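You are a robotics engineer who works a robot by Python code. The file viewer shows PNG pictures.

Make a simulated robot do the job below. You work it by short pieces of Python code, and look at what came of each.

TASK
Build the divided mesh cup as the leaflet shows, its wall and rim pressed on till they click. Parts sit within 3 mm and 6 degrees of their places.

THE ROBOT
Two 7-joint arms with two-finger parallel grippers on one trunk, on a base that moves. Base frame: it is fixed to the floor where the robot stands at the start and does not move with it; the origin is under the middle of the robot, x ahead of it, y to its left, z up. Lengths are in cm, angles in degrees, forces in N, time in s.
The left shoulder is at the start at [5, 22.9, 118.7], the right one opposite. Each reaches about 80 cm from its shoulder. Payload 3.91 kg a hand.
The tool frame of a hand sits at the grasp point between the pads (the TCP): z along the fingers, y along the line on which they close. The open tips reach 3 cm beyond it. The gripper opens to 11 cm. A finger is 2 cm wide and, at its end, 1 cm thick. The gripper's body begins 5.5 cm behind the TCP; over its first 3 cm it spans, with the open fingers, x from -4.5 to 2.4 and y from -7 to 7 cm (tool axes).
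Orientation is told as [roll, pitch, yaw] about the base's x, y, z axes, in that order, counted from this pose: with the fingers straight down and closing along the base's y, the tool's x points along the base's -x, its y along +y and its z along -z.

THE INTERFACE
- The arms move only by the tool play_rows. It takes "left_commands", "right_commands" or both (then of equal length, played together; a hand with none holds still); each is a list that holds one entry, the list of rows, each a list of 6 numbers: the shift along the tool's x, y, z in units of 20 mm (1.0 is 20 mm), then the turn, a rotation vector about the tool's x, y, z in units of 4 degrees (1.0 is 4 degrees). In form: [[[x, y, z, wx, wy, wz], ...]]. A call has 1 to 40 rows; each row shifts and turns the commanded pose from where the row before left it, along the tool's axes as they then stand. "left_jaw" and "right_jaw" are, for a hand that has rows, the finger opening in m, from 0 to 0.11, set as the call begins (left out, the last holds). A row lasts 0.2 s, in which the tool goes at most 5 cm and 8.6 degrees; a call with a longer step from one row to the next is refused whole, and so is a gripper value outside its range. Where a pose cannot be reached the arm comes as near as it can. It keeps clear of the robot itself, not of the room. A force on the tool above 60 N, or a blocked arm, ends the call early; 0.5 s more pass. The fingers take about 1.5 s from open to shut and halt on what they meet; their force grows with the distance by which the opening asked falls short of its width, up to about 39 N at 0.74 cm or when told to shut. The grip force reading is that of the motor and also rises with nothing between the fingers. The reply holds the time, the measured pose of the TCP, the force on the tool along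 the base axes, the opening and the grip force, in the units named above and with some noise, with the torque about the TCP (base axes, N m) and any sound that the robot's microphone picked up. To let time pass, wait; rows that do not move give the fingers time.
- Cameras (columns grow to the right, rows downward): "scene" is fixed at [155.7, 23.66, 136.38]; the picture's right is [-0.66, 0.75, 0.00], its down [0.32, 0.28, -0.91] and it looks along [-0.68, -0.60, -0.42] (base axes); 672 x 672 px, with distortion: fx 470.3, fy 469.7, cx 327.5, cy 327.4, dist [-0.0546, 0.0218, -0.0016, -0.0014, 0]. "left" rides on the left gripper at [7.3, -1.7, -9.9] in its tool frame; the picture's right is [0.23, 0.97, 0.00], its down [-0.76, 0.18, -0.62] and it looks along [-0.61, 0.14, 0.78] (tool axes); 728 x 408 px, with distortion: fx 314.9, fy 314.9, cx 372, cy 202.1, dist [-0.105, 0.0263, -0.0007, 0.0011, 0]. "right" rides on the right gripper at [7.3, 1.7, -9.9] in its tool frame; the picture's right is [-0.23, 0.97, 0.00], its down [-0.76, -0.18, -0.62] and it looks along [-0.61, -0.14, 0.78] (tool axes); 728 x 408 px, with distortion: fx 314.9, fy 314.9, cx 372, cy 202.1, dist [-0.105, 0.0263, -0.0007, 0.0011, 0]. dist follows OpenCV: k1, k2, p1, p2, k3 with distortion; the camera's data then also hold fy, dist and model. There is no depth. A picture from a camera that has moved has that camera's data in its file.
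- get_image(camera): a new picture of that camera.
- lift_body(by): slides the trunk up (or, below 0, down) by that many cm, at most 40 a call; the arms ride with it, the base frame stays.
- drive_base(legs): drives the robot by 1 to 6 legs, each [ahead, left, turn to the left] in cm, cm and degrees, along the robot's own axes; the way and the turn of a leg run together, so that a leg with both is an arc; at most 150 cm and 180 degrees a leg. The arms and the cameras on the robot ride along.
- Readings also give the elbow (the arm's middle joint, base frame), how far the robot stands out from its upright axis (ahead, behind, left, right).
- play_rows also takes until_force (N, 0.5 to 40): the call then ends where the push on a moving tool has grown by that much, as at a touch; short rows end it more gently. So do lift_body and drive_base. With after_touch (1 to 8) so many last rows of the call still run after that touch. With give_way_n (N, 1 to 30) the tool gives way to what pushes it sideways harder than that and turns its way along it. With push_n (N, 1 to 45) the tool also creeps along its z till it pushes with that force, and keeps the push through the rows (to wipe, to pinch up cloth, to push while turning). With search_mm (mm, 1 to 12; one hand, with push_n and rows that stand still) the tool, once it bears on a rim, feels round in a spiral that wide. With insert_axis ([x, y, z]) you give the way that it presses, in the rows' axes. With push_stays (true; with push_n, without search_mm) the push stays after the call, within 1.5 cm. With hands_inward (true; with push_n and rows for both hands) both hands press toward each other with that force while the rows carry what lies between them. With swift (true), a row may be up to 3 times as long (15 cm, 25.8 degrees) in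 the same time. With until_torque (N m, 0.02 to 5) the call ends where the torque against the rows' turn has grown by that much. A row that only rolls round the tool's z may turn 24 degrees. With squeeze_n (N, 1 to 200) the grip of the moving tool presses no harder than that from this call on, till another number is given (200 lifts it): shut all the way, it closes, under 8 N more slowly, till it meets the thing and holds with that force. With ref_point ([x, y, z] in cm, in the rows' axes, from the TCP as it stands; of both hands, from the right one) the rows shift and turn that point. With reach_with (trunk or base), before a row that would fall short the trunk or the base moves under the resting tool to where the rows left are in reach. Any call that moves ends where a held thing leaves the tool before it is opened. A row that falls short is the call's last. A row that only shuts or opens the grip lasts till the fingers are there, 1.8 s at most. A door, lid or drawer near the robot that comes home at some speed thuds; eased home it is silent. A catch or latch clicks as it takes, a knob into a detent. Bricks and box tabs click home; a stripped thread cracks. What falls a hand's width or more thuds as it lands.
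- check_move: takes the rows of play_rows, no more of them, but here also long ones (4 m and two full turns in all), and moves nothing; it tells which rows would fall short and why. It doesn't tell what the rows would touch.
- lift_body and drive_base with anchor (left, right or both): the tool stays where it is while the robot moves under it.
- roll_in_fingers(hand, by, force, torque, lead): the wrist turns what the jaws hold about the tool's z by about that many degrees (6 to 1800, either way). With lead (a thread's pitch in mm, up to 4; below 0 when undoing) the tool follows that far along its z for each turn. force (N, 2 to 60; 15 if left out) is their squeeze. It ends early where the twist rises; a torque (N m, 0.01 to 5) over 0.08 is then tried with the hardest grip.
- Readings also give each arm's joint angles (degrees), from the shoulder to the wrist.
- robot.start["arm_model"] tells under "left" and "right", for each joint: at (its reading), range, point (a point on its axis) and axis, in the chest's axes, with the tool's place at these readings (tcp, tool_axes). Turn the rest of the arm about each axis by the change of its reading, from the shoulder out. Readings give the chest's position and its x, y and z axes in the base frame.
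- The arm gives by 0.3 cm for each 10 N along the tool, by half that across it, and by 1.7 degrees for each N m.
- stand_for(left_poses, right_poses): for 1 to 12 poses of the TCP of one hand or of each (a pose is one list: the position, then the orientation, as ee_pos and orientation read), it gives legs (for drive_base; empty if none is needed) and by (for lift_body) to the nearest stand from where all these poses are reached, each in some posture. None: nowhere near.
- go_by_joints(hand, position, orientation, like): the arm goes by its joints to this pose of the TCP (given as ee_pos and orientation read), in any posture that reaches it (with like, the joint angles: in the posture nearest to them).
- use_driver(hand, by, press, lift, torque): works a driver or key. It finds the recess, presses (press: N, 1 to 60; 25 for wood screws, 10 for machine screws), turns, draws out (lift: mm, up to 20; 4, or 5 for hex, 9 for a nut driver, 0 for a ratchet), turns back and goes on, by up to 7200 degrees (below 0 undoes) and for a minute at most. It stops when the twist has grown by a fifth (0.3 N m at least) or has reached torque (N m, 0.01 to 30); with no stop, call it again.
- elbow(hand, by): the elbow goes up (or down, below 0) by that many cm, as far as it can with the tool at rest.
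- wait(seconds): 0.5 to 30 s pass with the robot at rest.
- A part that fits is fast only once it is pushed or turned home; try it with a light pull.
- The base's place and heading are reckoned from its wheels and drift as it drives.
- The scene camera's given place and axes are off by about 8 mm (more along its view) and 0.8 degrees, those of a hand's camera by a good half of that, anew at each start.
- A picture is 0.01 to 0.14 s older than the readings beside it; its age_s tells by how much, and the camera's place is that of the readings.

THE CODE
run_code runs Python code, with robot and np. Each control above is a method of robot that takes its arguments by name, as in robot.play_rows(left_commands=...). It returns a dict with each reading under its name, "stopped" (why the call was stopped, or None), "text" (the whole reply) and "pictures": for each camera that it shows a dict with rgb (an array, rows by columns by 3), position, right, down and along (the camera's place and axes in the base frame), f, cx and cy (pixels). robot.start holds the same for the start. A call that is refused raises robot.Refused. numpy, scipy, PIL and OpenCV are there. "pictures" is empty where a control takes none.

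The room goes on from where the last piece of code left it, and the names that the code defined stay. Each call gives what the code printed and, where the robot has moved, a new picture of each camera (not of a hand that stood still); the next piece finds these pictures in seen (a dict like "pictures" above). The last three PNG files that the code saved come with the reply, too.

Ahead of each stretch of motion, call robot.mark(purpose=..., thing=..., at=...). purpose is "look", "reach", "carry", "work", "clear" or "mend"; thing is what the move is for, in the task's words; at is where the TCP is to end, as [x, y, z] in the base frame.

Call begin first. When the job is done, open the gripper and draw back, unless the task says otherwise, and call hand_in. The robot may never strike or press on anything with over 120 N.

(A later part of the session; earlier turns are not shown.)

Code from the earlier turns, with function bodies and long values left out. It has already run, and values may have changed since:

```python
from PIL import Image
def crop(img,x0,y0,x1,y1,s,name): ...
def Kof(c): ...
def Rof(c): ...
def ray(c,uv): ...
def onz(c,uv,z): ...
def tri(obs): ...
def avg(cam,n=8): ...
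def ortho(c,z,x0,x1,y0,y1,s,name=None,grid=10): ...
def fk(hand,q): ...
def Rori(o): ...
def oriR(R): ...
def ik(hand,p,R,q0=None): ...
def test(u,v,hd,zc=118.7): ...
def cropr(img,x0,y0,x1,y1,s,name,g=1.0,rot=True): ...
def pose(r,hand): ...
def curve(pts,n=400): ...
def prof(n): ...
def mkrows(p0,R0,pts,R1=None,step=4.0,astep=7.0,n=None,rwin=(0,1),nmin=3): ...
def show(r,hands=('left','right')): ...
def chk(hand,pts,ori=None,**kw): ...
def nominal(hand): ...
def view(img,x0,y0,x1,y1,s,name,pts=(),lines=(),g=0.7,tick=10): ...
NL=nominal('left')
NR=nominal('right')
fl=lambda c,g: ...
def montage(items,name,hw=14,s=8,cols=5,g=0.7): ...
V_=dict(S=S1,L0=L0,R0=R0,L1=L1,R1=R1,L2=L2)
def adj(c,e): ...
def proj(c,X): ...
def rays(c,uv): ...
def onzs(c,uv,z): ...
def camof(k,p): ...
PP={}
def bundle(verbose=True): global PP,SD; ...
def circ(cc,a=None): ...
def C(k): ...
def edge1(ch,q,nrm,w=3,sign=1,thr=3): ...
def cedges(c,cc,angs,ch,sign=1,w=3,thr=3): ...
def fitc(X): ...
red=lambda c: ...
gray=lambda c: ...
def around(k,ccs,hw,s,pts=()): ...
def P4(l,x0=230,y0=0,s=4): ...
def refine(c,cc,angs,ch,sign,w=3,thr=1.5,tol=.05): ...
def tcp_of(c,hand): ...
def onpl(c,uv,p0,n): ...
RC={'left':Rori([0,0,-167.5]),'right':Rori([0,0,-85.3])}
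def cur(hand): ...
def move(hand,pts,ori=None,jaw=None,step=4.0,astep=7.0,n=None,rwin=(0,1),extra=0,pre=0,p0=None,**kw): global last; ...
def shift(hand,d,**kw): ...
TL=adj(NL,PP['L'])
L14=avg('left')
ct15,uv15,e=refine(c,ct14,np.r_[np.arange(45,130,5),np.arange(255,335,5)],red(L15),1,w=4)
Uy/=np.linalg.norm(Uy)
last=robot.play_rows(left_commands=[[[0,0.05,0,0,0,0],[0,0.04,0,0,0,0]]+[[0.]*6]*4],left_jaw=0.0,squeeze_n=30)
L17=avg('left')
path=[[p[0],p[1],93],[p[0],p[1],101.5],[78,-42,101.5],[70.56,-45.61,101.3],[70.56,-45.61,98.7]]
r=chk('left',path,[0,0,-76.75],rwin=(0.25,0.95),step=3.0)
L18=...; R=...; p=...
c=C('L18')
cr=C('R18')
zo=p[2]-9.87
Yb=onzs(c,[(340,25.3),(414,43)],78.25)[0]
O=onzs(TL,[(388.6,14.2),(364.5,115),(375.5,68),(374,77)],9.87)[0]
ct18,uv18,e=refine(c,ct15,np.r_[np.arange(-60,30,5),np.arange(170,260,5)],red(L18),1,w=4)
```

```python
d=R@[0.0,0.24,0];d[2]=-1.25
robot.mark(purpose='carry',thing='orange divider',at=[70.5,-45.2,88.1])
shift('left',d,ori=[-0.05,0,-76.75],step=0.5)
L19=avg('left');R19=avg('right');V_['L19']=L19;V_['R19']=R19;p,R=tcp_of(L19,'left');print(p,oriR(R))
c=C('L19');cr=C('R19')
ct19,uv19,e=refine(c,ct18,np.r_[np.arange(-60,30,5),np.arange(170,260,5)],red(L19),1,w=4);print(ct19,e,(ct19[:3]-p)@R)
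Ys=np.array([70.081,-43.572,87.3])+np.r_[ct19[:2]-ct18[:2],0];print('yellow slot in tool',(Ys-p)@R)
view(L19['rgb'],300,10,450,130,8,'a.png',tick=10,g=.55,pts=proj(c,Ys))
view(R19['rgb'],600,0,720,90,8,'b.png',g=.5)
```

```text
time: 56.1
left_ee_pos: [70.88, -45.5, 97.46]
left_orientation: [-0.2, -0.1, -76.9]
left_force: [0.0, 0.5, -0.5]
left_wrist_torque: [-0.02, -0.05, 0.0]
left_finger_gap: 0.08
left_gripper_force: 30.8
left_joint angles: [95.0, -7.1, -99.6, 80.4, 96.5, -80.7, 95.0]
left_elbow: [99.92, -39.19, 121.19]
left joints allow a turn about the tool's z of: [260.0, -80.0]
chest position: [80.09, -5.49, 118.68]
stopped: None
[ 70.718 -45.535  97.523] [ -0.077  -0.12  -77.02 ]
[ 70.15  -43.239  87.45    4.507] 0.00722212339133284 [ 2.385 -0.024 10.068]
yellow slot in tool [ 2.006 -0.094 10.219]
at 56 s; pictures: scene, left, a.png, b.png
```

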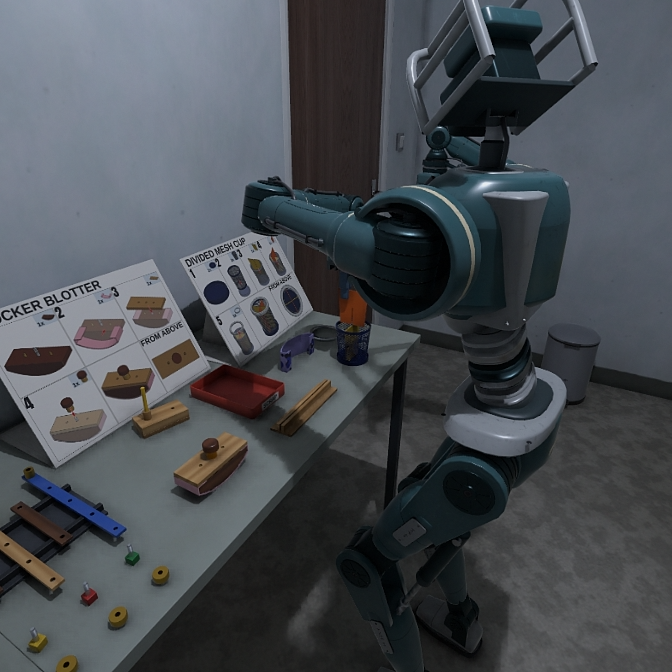

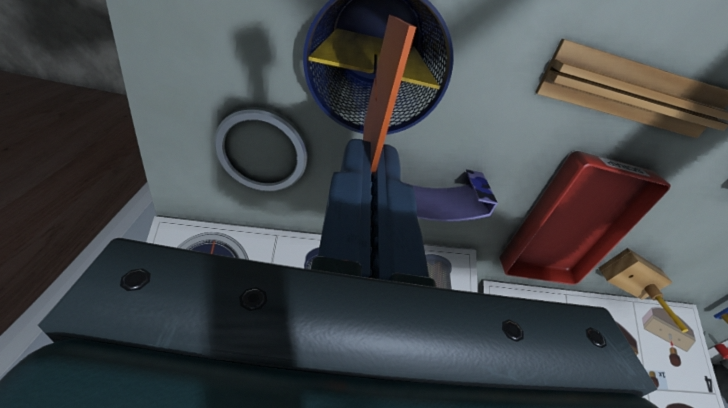

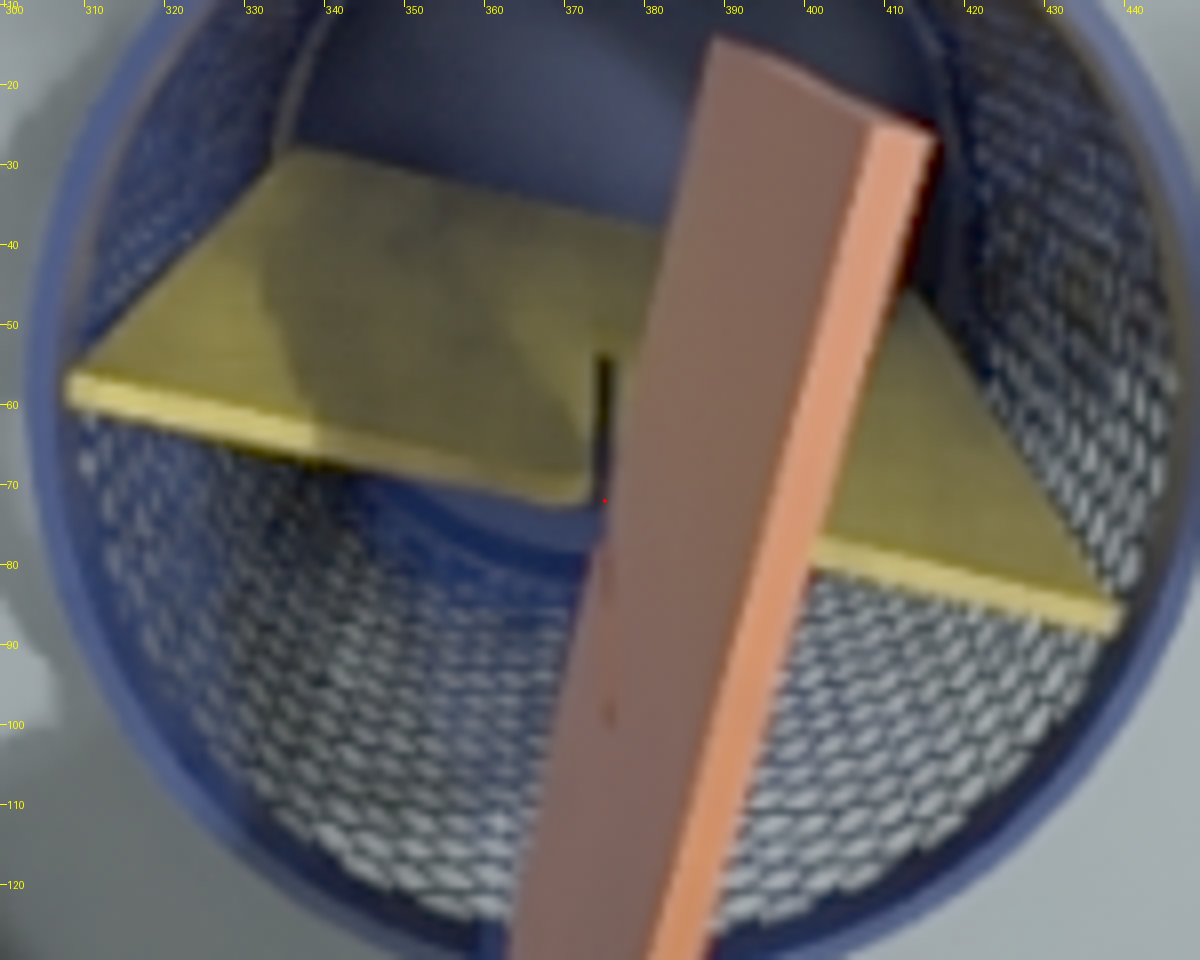

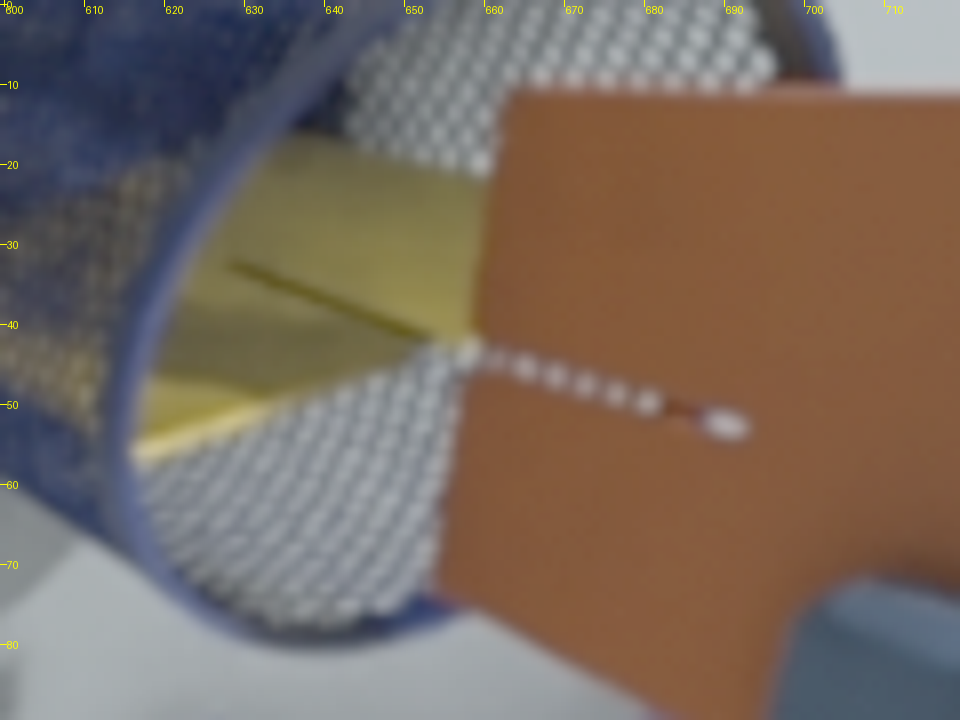

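```python
d1=R@[-0.02,-0.06,0];d1[2]=-0.5;d=R@[0.08,-0.06,0];d[2]=-4.4
move('left',[d1,d],p0=np.zeros(3),step=0.5,until_force=2.5)
def cupcheck(name,prev):
    L=avg('left');V_[name]=L;p,R=tcp_of(L,'left');c=C(name);print(p,oriR(R))
    cc,uv,e=refine(c,prev,np.r_[np.arange(-60,30,5),np.arange(170,250,5)],red(L),1,w=5);print(cc,e,'cup in tool',(cc[:3]-p)@R)
    return L,c,p,R,cc
L20,c,p,R,ct20=cupcheck('L20',ct19);R20=avg('right')
Ys=np.array([70.081,-43.572,87.3])+np.r_[ct20[:2]-ct18[:2],0];print('yellow slot in tool',(Ys-p)@R)
view(L20['rgb'],275,0,475,160,6,'a.png',tick=10,g=.55,pts=proj(c,[Ys,Ys+4.125*Uy,Ys-4.125*Uy]))
view(R20['rgb'],600,0,720,90,8,'b.png',g=.5)
```

```text
time: 58.7
left_ee_pos: [70.79, -45.54, 93.2]
left_orientation: [-0.2, -0.1, -76.9]
left_force: [-0.6, -0.2, 0.3]
left_wrist_torque: [-0.01, 0.01, 0.01]
left_finger_gap: 0.08
left_gripper_force: 30.1
left_joint angles: [91.0, -8.1, -103.6, 79.0, 93.6, -76.6, 95.0]
left_elbow: [99.46, -39.29, 119.16]
left joints allow a turn about the tool's z of: [260.0, -80.0]
chest position: [79.99, -5.49, 118.93]
stopped: None
[ 70.517 -45.468  93.072] [ -0.12   -0.118 -77.05 ]
[ 70.034 -43.163  87.45    4.502] 0.004628963157996543 cup in tool [2.366 0.057 5.617]
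yellow slot in tool [ 1.987 -0.012  5.768]
at 59 s; pictures: scene, left, a.png, b.png
```

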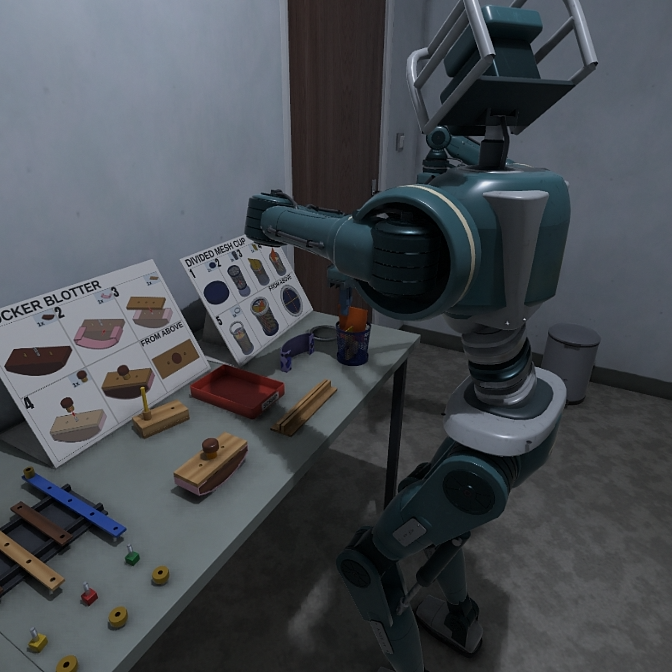

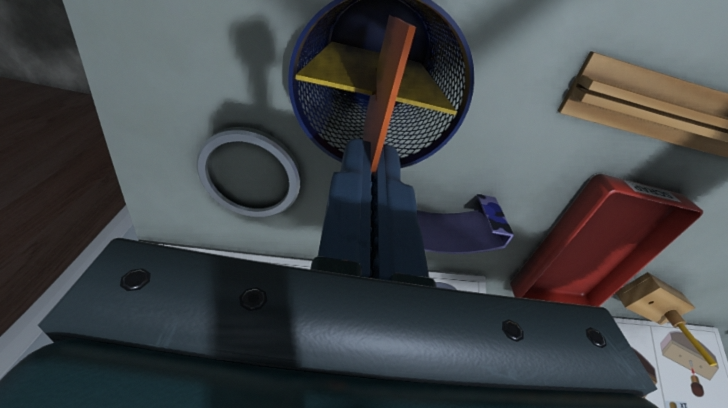

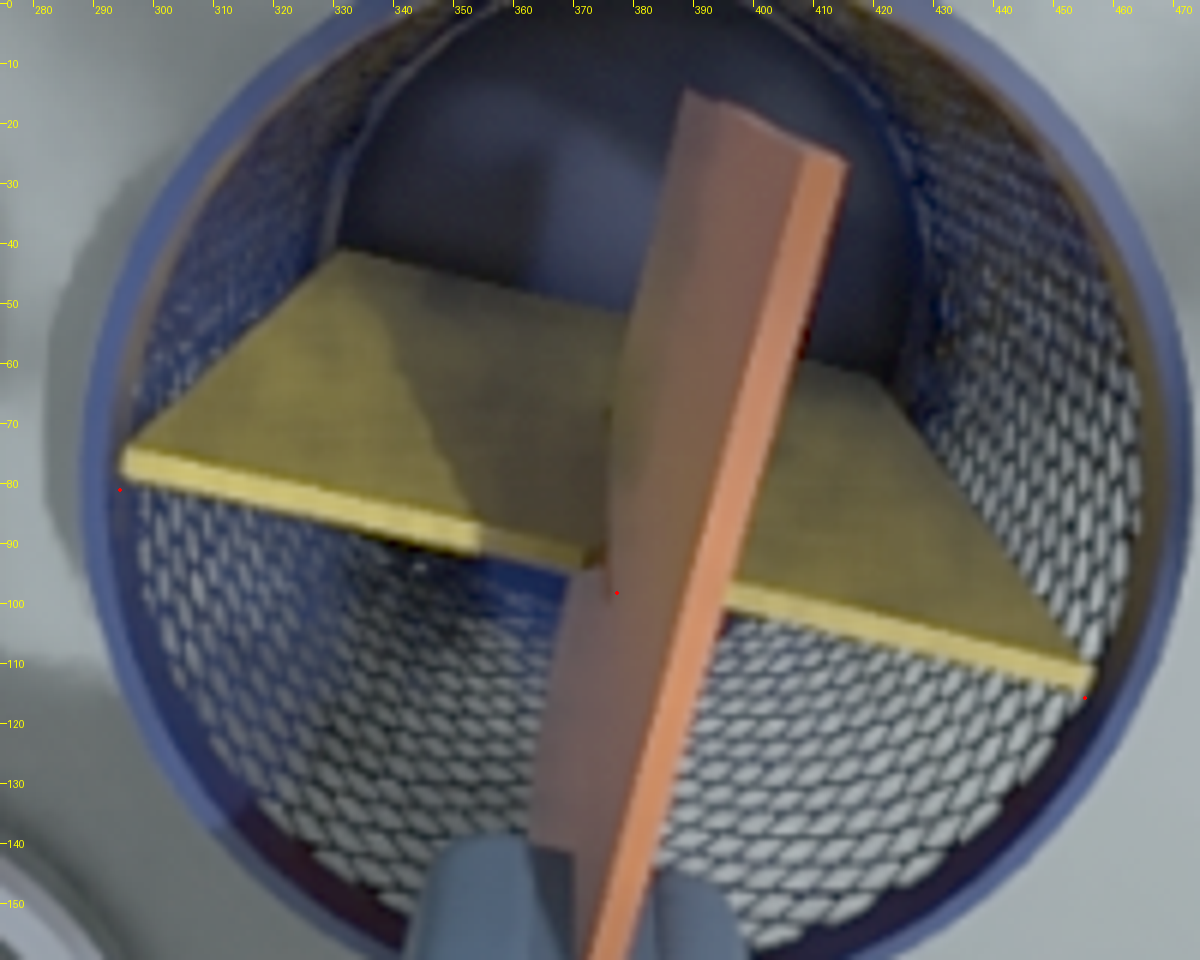

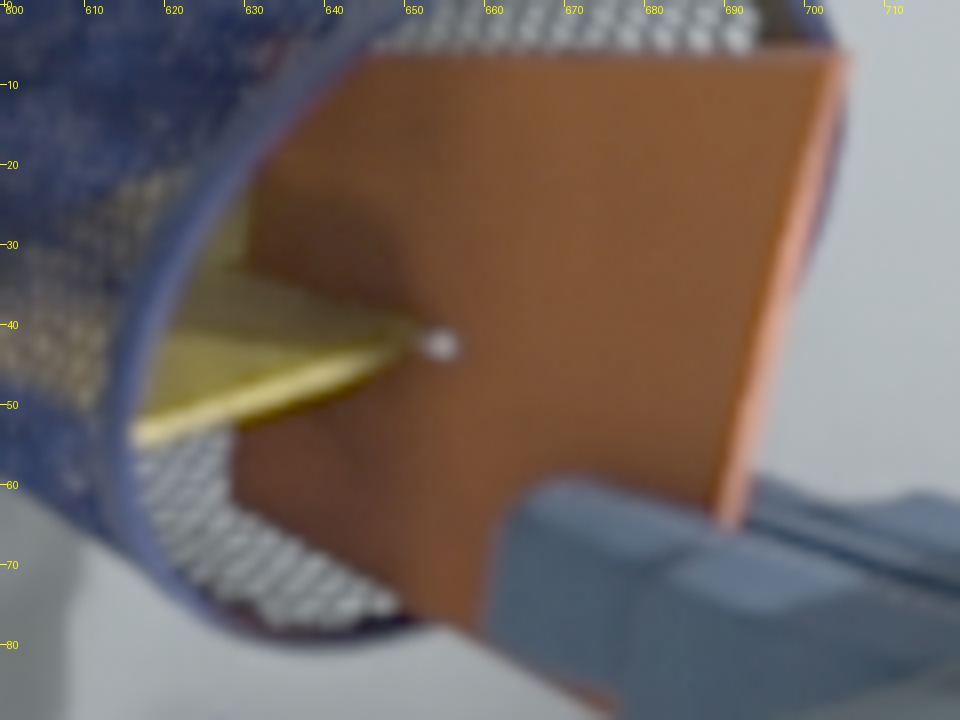

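```python
Yt=(onzs(c,[(295.3,73.5),(294.5,78.5),(456.5,110),(455.5,114.7)],87.3)[0]-p)@R;Yb=(onzs(c,[(331,41),(420,63)],78.25)[0]-p)@R
mid=(Yt[:,0].mean()+Yb[:,0].mean()-.11)/2;print(Yt.mean(0),Yb,mid)
dx=float(np.clip(mid-2.07,0,.2))
d1=R@[dx,0.0,0];d1[2]=-0.1;d2=R@[dx,0.0,0];d2[2]=-0.6;d=R@[0.27,0.04,0];d[2]=-5.3
move('left',[d1,d2,d],p0=np.zeros(3),step=0.35,until_force=4)
L21,c,p,R,ct21=cupcheck('L21',ct20);R21=avg('right')
view(L21['rgb'],245,0,515,230,4.5,'a.png',tick=10,g=.55,lines=[proj(c,circ(ct21))])
view(R21['rgb'],590,0,720,90,8,'b.png',g=.5)
```

```text
[ 2.205 -0.028  5.767] [[ 2.245 -3.361 14.824]
 [ 2.181  3.33  14.81 ]] 2.154049659753697
time: 63.0
left_ee_pos: [70.69, -45.22, 88.22]
left_orientation: [-0.1, -0.1, -76.9]
left_force: [0.0, 0.1, 0.3]
left_wrist_torque: [0.03, 0.02, -0.01]
left_finger_gap: 0.08
left_gripper_force: 29.6
left_joint angles: [85.5, -9.2, -107.0, 76.6, 89.3, -73.0, 95.0]
left_elbow: [98.86, -39.29, 115.89]
left joints allow a turn about the tool's z of: [260.0, -70.0]
chest position: [80.0, -5.49, 118.92]
stopped in row 19 (left hand): the force on the tool changed by as much as was asked; the commanded pose now lies on the row's line, as far along as the tool got
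stopped: stopped in row 19 (left hand): the force on the tool changed by as much as was asked; the commanded pose now lies on the row's line, as far along as the tool got
[ 70.681 -45.146  88.062] [ -0.134  -0.043 -76.885]
[ 70.199 -43.144  87.45    4.485] 0.011217700826677491 cup in tool [ 2.06  -0.014  0.61 ]
at 63 s; pictures: scene, left, a.png, b.png
```

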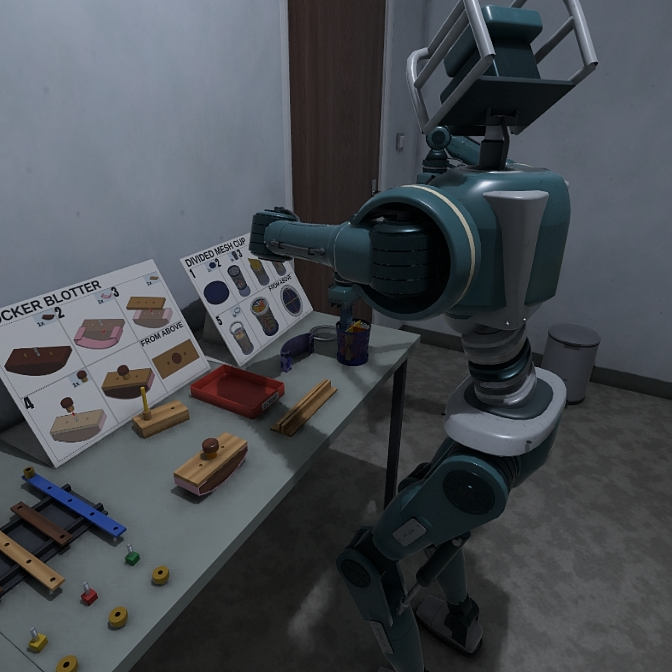

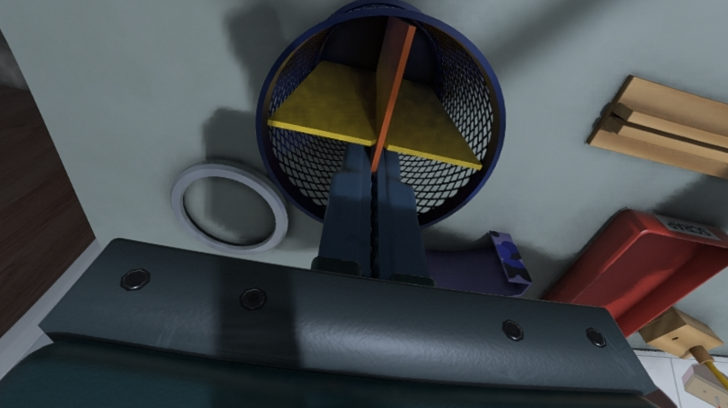

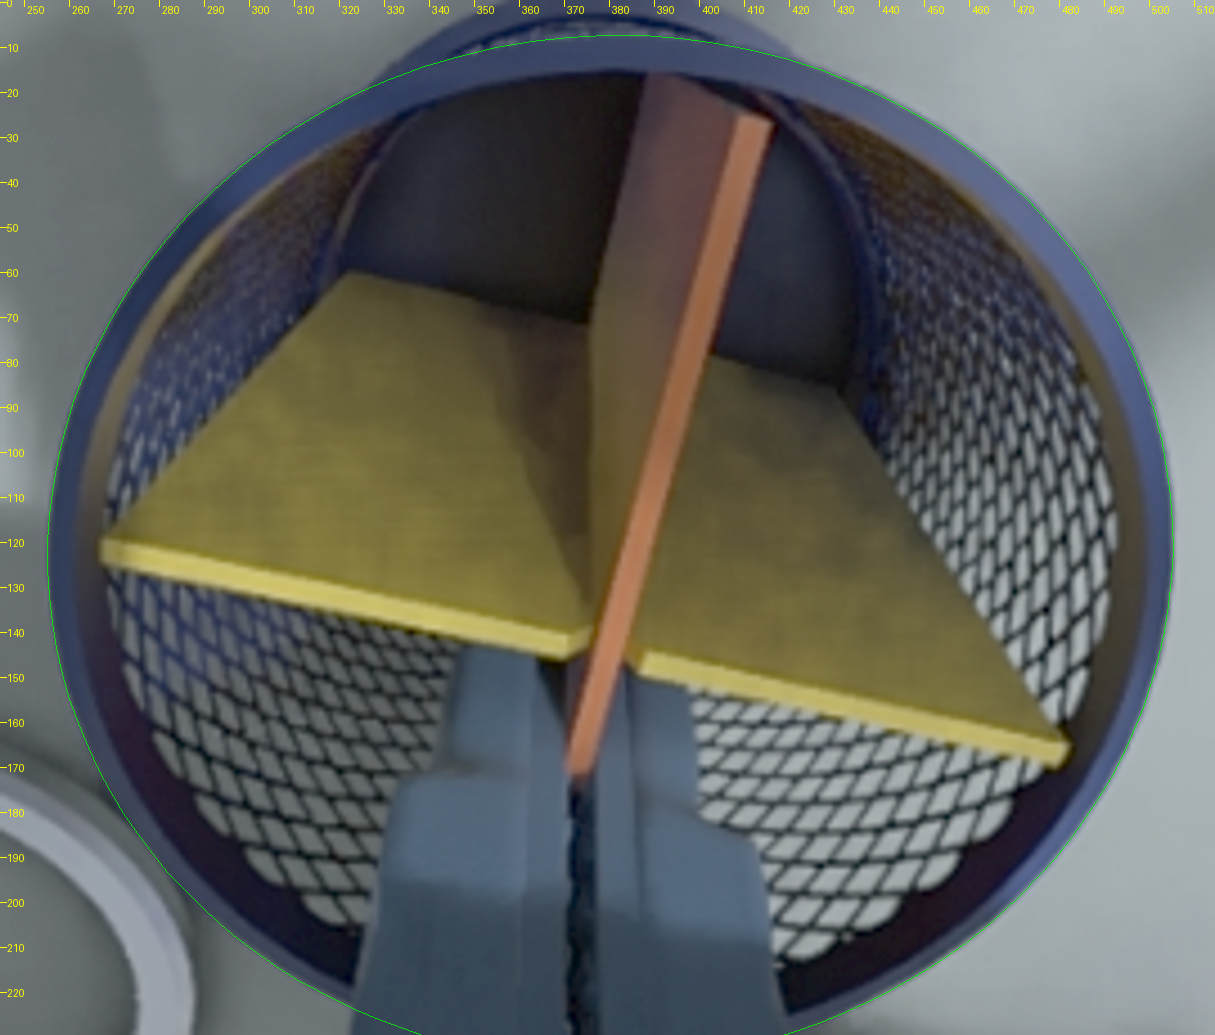

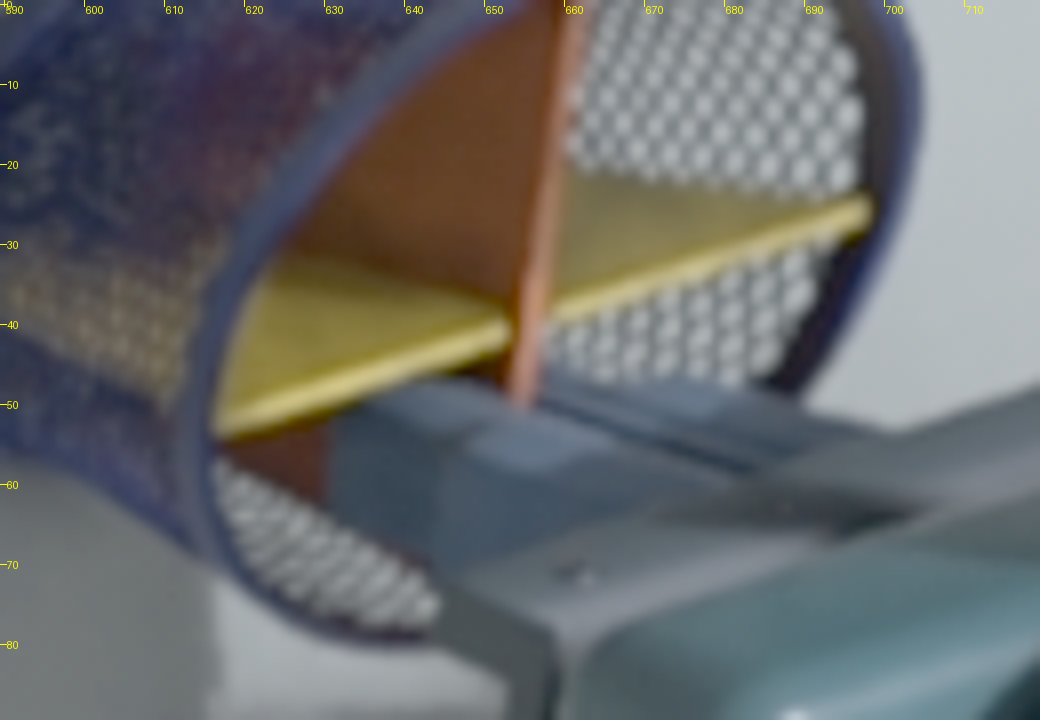

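```python
a=ortho(C('L20'),78.6,55,80,-70,-48,30,'a.png',grid=2)
view(L21['rgb'],160,148,300,265,8,'b.png',g=.6)
def camat(hand,p,ori):
    R=Rori(ori);T=adj(NL,PP['L']) if hand=='left' else adj(NR,PP['R'])
    return dict(T,position=np.array(p)+R@T['position'],right=R@T['right'],down=R@T['down'],along=R@T['along'])
for pp,y in [([92,-36,97],-77),([92,-36,97],-100),([93,-36,96],-115),([95,-34,98],-110)]:
    q=proj(camat('left',pp,[0,0,y]),circ([70.1,-43.2,88,4.8]));print(pp,y,q.min(0),q.max(0))
```

```text
[92, -36, 97] -77 [-149.571  -41.819] [ 83.639 142.076]
[92, -36, 97] -100 [ 22.886 136.417] [150.162 235.166]
[93, -36, 96] -115 [ 73.776 208.848] [186.23  285.343]
[95, -34, 98] -110 [ 65.574 197.098] [170.544 270.959]
at 63 s; pictures: a.png, b.png
```

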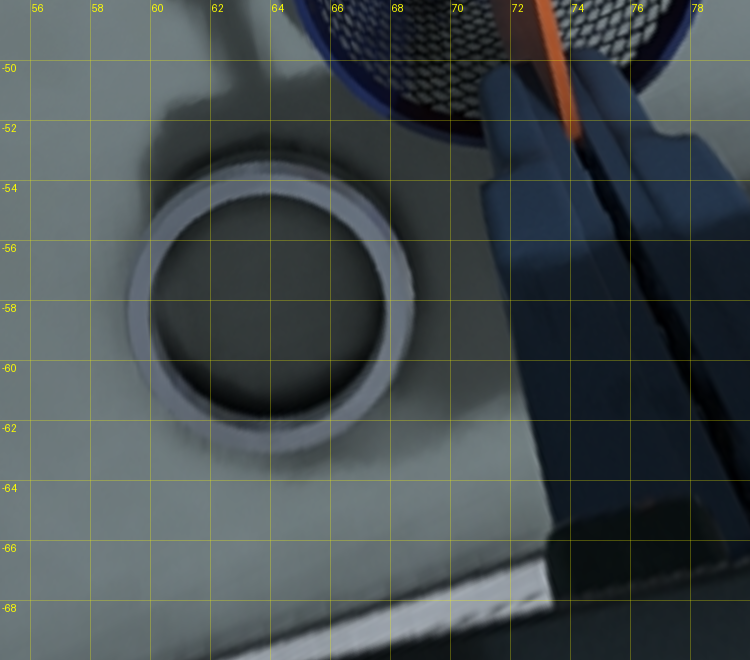

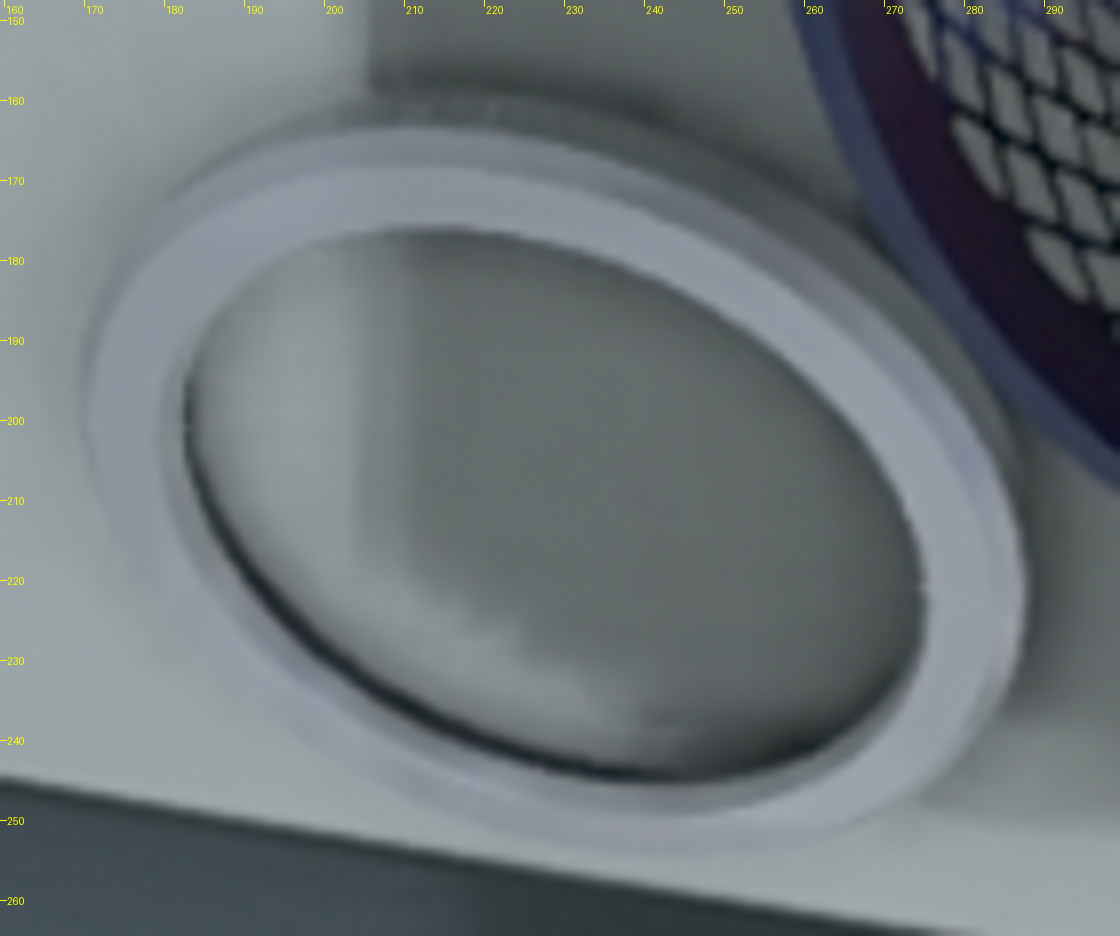

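```python
print('purple end',onzs(C('L8'),[(379,228),(405,230),(380,240)],83)[0])
robot.mark(purpose='clear',thing='orange divider',at=[70.7,-45.2,92.4])
shift('left',[0,0,4.2],jaw=0.014,pre=3,step=1.8)
L22,c,p,R,ct22=cupcheck('L22',ct21)
view(L22['rgb'],270,0,490,200,5,'a.png',tick=10,g=.55)
pl=cur('left')[0];pr,Rr=cur('right');print(pr,oriR(Rr))
N=15
rl=mkrows(pl,RC['left'],[[74,-44,98],[94,-36,98]],Rori([0,0,-97]),n=11)+[[0.]*6]*(N-11)
rr=mkrows(pr,RC['right'],[[62,-57.5,102],[64.0,-58.2,86]],Rori([0,0,-85.3]),n=N)
r=robot.check_move(left_commands=[rl],right_commands=[rr]);print(r['text'])
if 'every row' in r['text']:
    robot.mark(purpose='reach',thing='rim',at=[64.0,-58.2,86])
    last=robot.play_rows(left_commands=[rl],right_commands=[rr]);show(last)
    R23=avg('right');L23=avg('left');V_.update(R23=R23,L23=L23)
    view(R23['rgb'],260,0,490,230,5,'b.png',tick=10,g=.6,lines=[proj(C('R23'),circ([64,-58.2,78.6,4.8]))])
```

```text
purple end [[ 74.129 -53.678  83.   ]
 [ 76.352 -53.229  83.   ]
 [ 74.671 -55.041  83.   ]]
time: 64.9
left_ee_pos: [70.71, -45.28, 92.35]
left_orientation: [-0.2, -0.1, -76.9]
left_force: [0.6, -0.4, -0.7]
left_wrist_torque: [0.01, -0.04, 0.03]
left_finger_gap: 1.4
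left_gripper_force: 0.0
left_joint angles: [89.3, -8.0, -103.1, 79.2, 91.7, -76.9, 95.6]
left_elbow: [99.63, -39.4, 118.14]
left joints allow a turn about the tool's z of: [260.0, -80.0]
chest position: [80.0, -5.5, 118.93]
stopped: None
[ 70.677 -45.139  92.375] [ -0.14   -0.153 -76.95 ]
[ 70.236 -43.159  87.45    4.52 ] 0.005358924859281369 cup in tool [2.042 0.03  4.92 ]
[ 39.448 -41.491 112.246] [ -0.126  -0.019 -85.26 ]
every row is in reach
time: 68.3
left_ee_pos: [93.87, -36.01, 98.02]
left_orientation: [0.0, 0.1, -97.0]
left_force: [0.4, 0.5, 0.6]
left_wrist_torque: [-0.01, -0.01, 0.0]
left_finger_gap: 1.4
left_gripper_force: 0.1
left_joint angles: [100.1, 38.8, -104.1, 130.8, 91.0, -79.1, 79.4]
left_elbow: [123.29, -32.25, 122.72]
right_ee_pos: [64.02, -58.29, 85.99]
right_orientation: [0.0, -0.1, -85.2]
right_force: [0.5, -0.5, 0.2]
right_wrist_torque: [0.03, -0.04, 0.02]
right_finger_gap: 11.0
right_gripper_force: 0.0
right_joint angles: [61.3, 35.7, -71.0, 82.7, 67.0, -88.4, 43.3]
right_elbow: [43.14, -37.2, 106.63]
left joints allow a turn about the tool's z of: [250.0, -90.0]
right joints allow a turn about the tool's z of: [160.0, -220.0]
chest position: [80.03, -5.45, 118.68]
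stopped: None
at 68 s; pictures: scene, right, left, a.png, b.png
```

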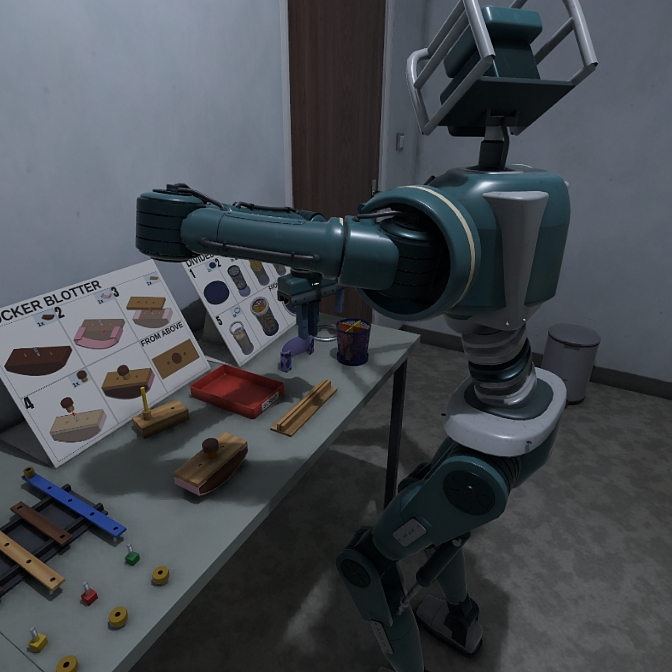

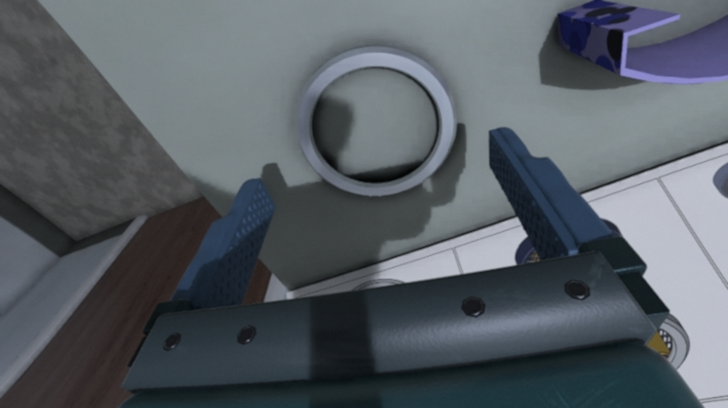

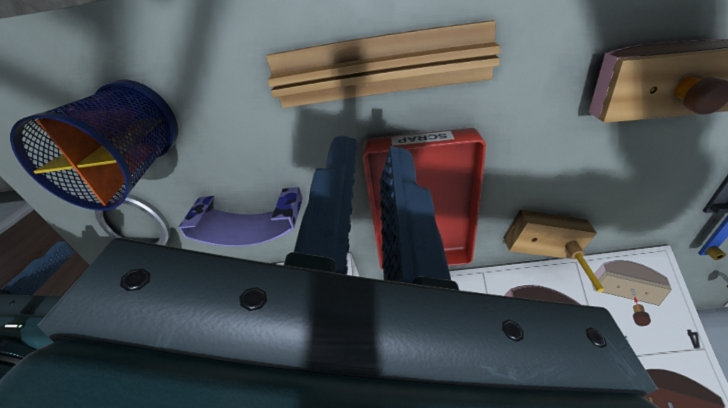

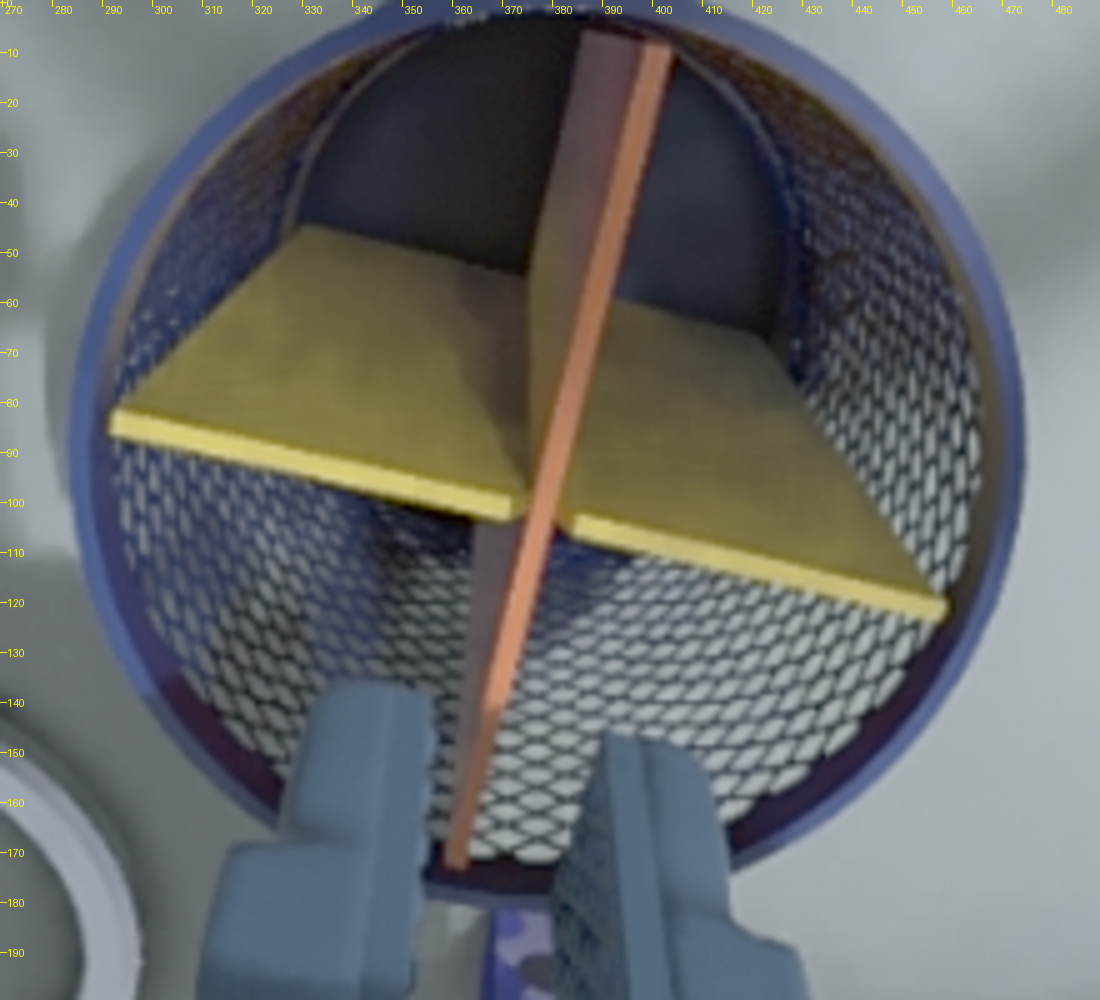

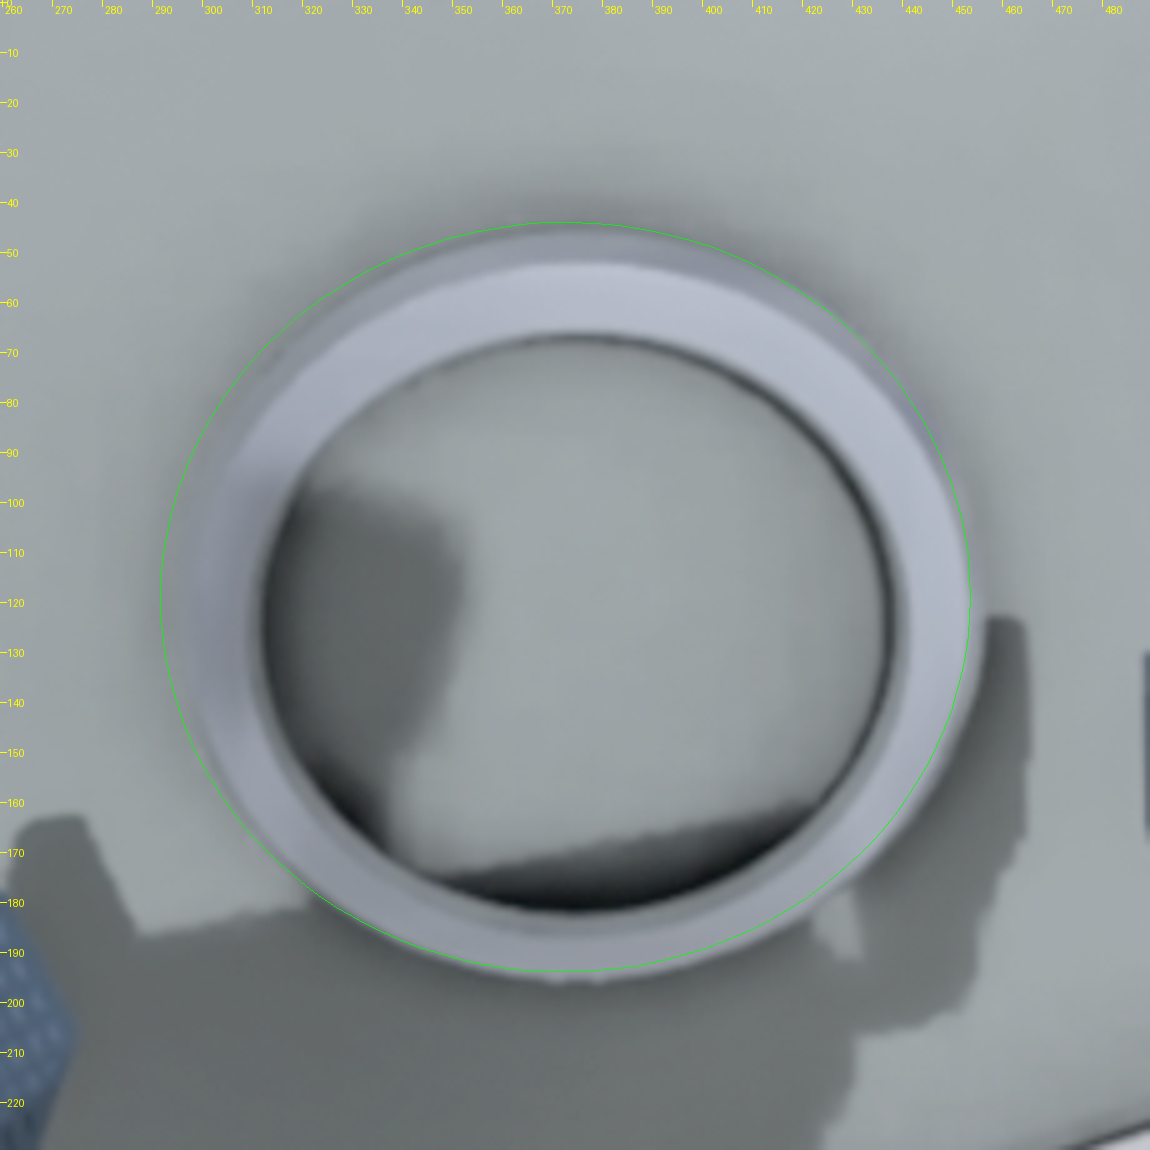

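```python
c=C('R23');p,R=tcp_of(R23,'right');print(p,oriR(R))
ptsR=[(375,65.3),(340,73),(410,74.5),(441.5,125),(308.3,125),(375,186.7),(330,172),(420,171.5)]
ptsL=[(210,175.7),(240,181.7),(265,200),(275,221),(240,249.5),(205,239.5),(179.2,200),(188,181.5)]
for z in (78.5,78.7,78.9,79.1):
    a,e=fitc(onzs(c,ptsR,z)[0]);b,e2=fitc(onzs(C('L21'),ptsL,z)[0]);print(a,e.std(),b,e2.std())
print('outer',fitc(onzs(c,[(375,45.5),(456.8,125),(375,195.7),(322,179.7),(432,175)],78.65)[0]))
ri=fitc(onzs(C('L21'),ptsL,78.8)[0])[0]
view(L21['rgb'],160,148,300,265,8,'a.png',g=.6,lines=[proj(C('L21'),circ(x)) for x in (ri,[ri[0],ri[1],78.6,4.78],[ri[0],ri[1],77.95,4.78])])
view(L14['rgb'],430,180,570,290,8,'b.png',g=.6,lines=[proj(C('L14'),circ(x)) for x in (ri,[ri[0],ri[1],78.6,4.78],[ri[0],ri[1],77.95,4.78])])
```

```text
[ 64.003 -58.288  85.946] [ -0.217  -0.074 -85.409]
[ 64.085 -58.507  78.5     4.016] 0.031079674578865433 [ 64.04  -58.517  78.5     3.989] 0.036105034158810834
[ 64.098 -58.409  78.7     3.969] 0.03072150620820466 [ 64.077 -58.306  78.7     3.947] 0.035727398381689965
[ 64.11  -58.311  78.9     3.923] 0.030363337837540715 [ 64.114 -58.095  78.9     3.905] 0.03534976260456813
[ 64.123 -58.212  79.1     3.877] 0.030005169466882645 [ 64.151 -57.884  79.1     3.864] 0.034972126827448484
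outer (array([ 64.109, -58.331,  78.65 ,   4.866]), array([-0.017,  0.012, -0.06 ,  0.041,  0.023]))
at 68 s; pictures: a.png, b.png
```

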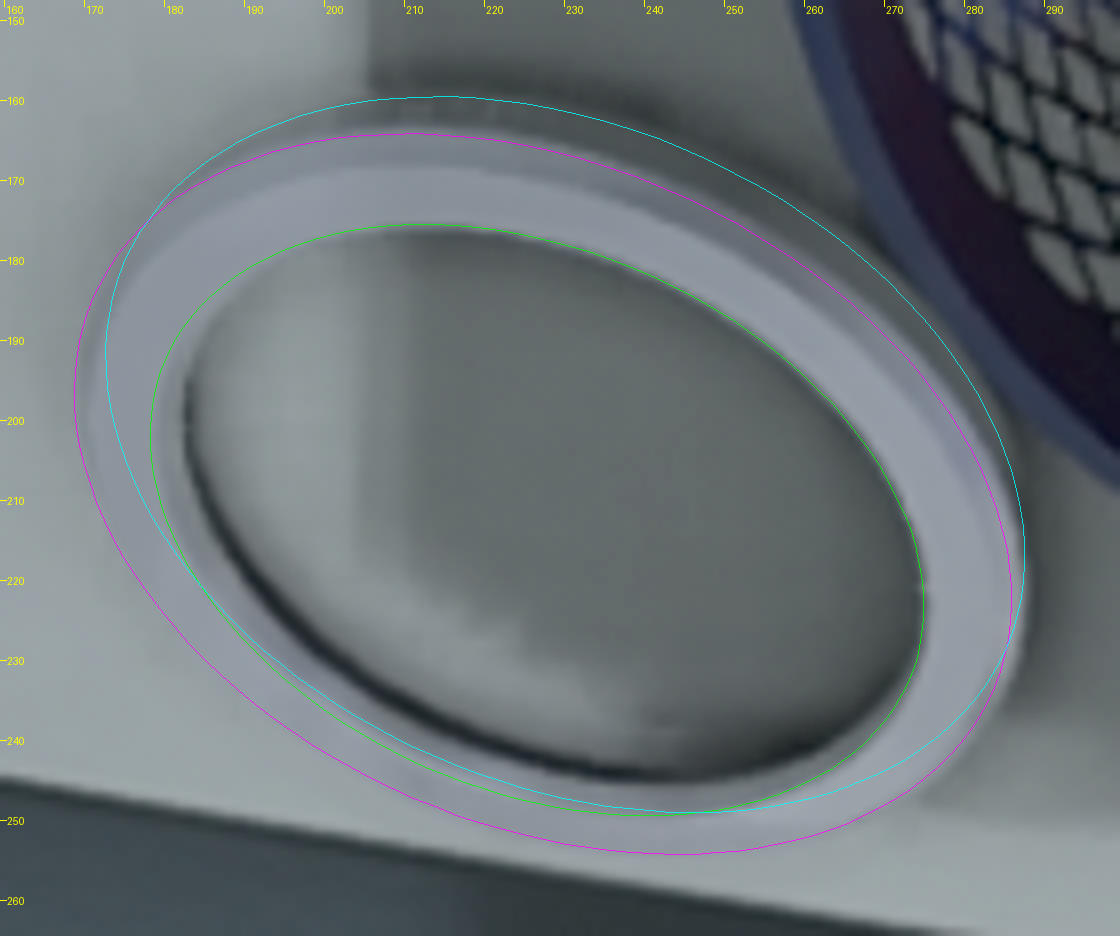

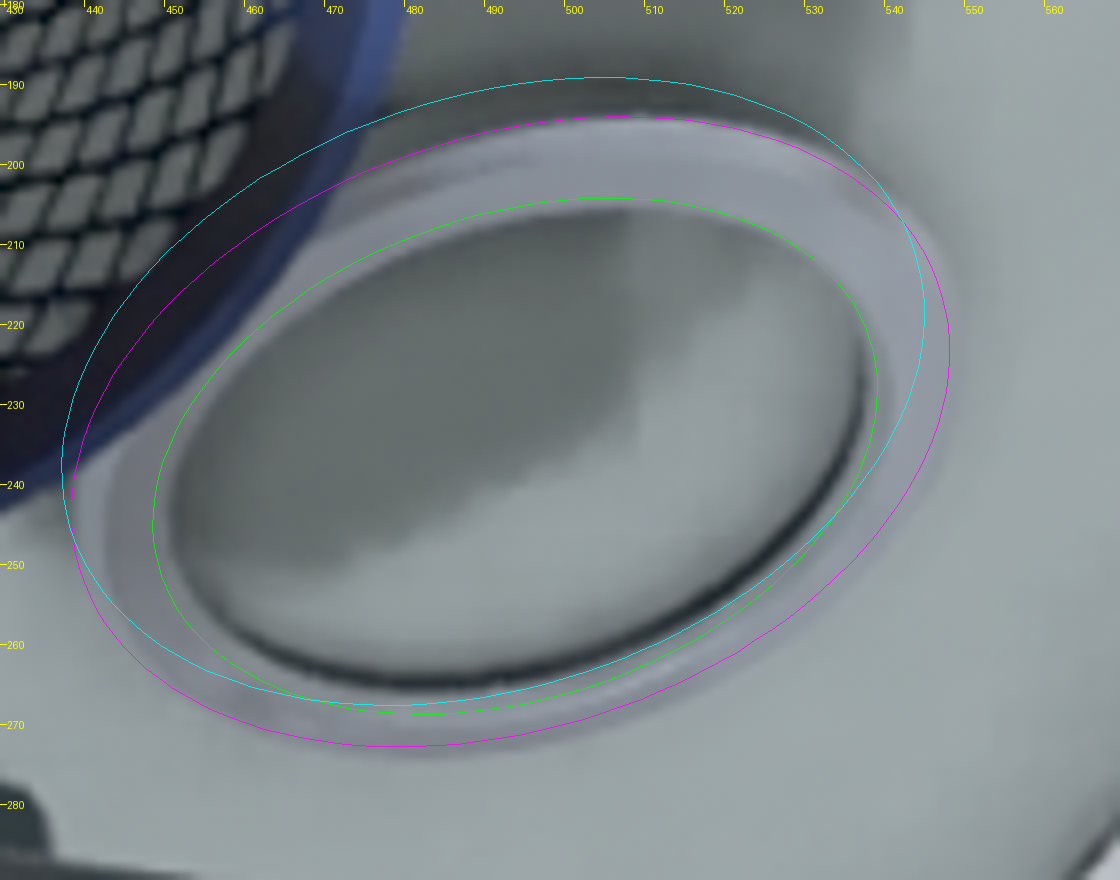

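```python
RC['right']=Rori([-0.1,0,-85.3])
robot.mark(purpose='reach',thing='rim',at=[64.1,-58.35,81.1])
move('right',[[64.1,-58.35,83],[64.1,-58.35,81.03]],[0,0,-85.3],p0=p,step=0.8,until_force=3)
R24=avg('right');V_['R24']=R24;p,R=tcp_of(R24,'right');print(p,oriR(R));S24=avg('scene');L24=avg('left')
TR=adj(NR,PP['R'])
view(R24['rgb'],220,40,540,270,3.6,'a.png',tick=20,g=.6,lines=[proj(TR,circ([0,0,p[2]-78.75,3.96]))])
a=view(S24['rgb'],295,300,355,350,9,None,g=.5);b=view(L24['rgb'],80,170,200,260,5,None,g=.5);Image.fromarray(np.hstack([a,b])).save('b.png')
```

```text
time: 70.8
right_ee_pos: [64.08, -58.34, 81.15]
right_orientation: [0.0, -0.1, -85.2]
right_force: [0.1, 0.2, 0.5]
right_wrist_torque: [0.02, -0.01, 0.0]
right_finger_gap: 11.0
right_gripper_force: 0.0
right_joint angles: [57.4, 33.3, -72.3, 77.2, 64.1, -82.9, 41.2]
right_elbow: [44.22, -36.3, 104.67]
right joints allow a turn about the tool's z of: [180.0, -210.0]
chest position: [80.03, -5.45, 118.68]
stopped: None
[ 64.111 -58.293  80.97 ] [ -0.11    0.024 -85.247]
at 71 s; pictures: scene, right, a.png, b.png
```

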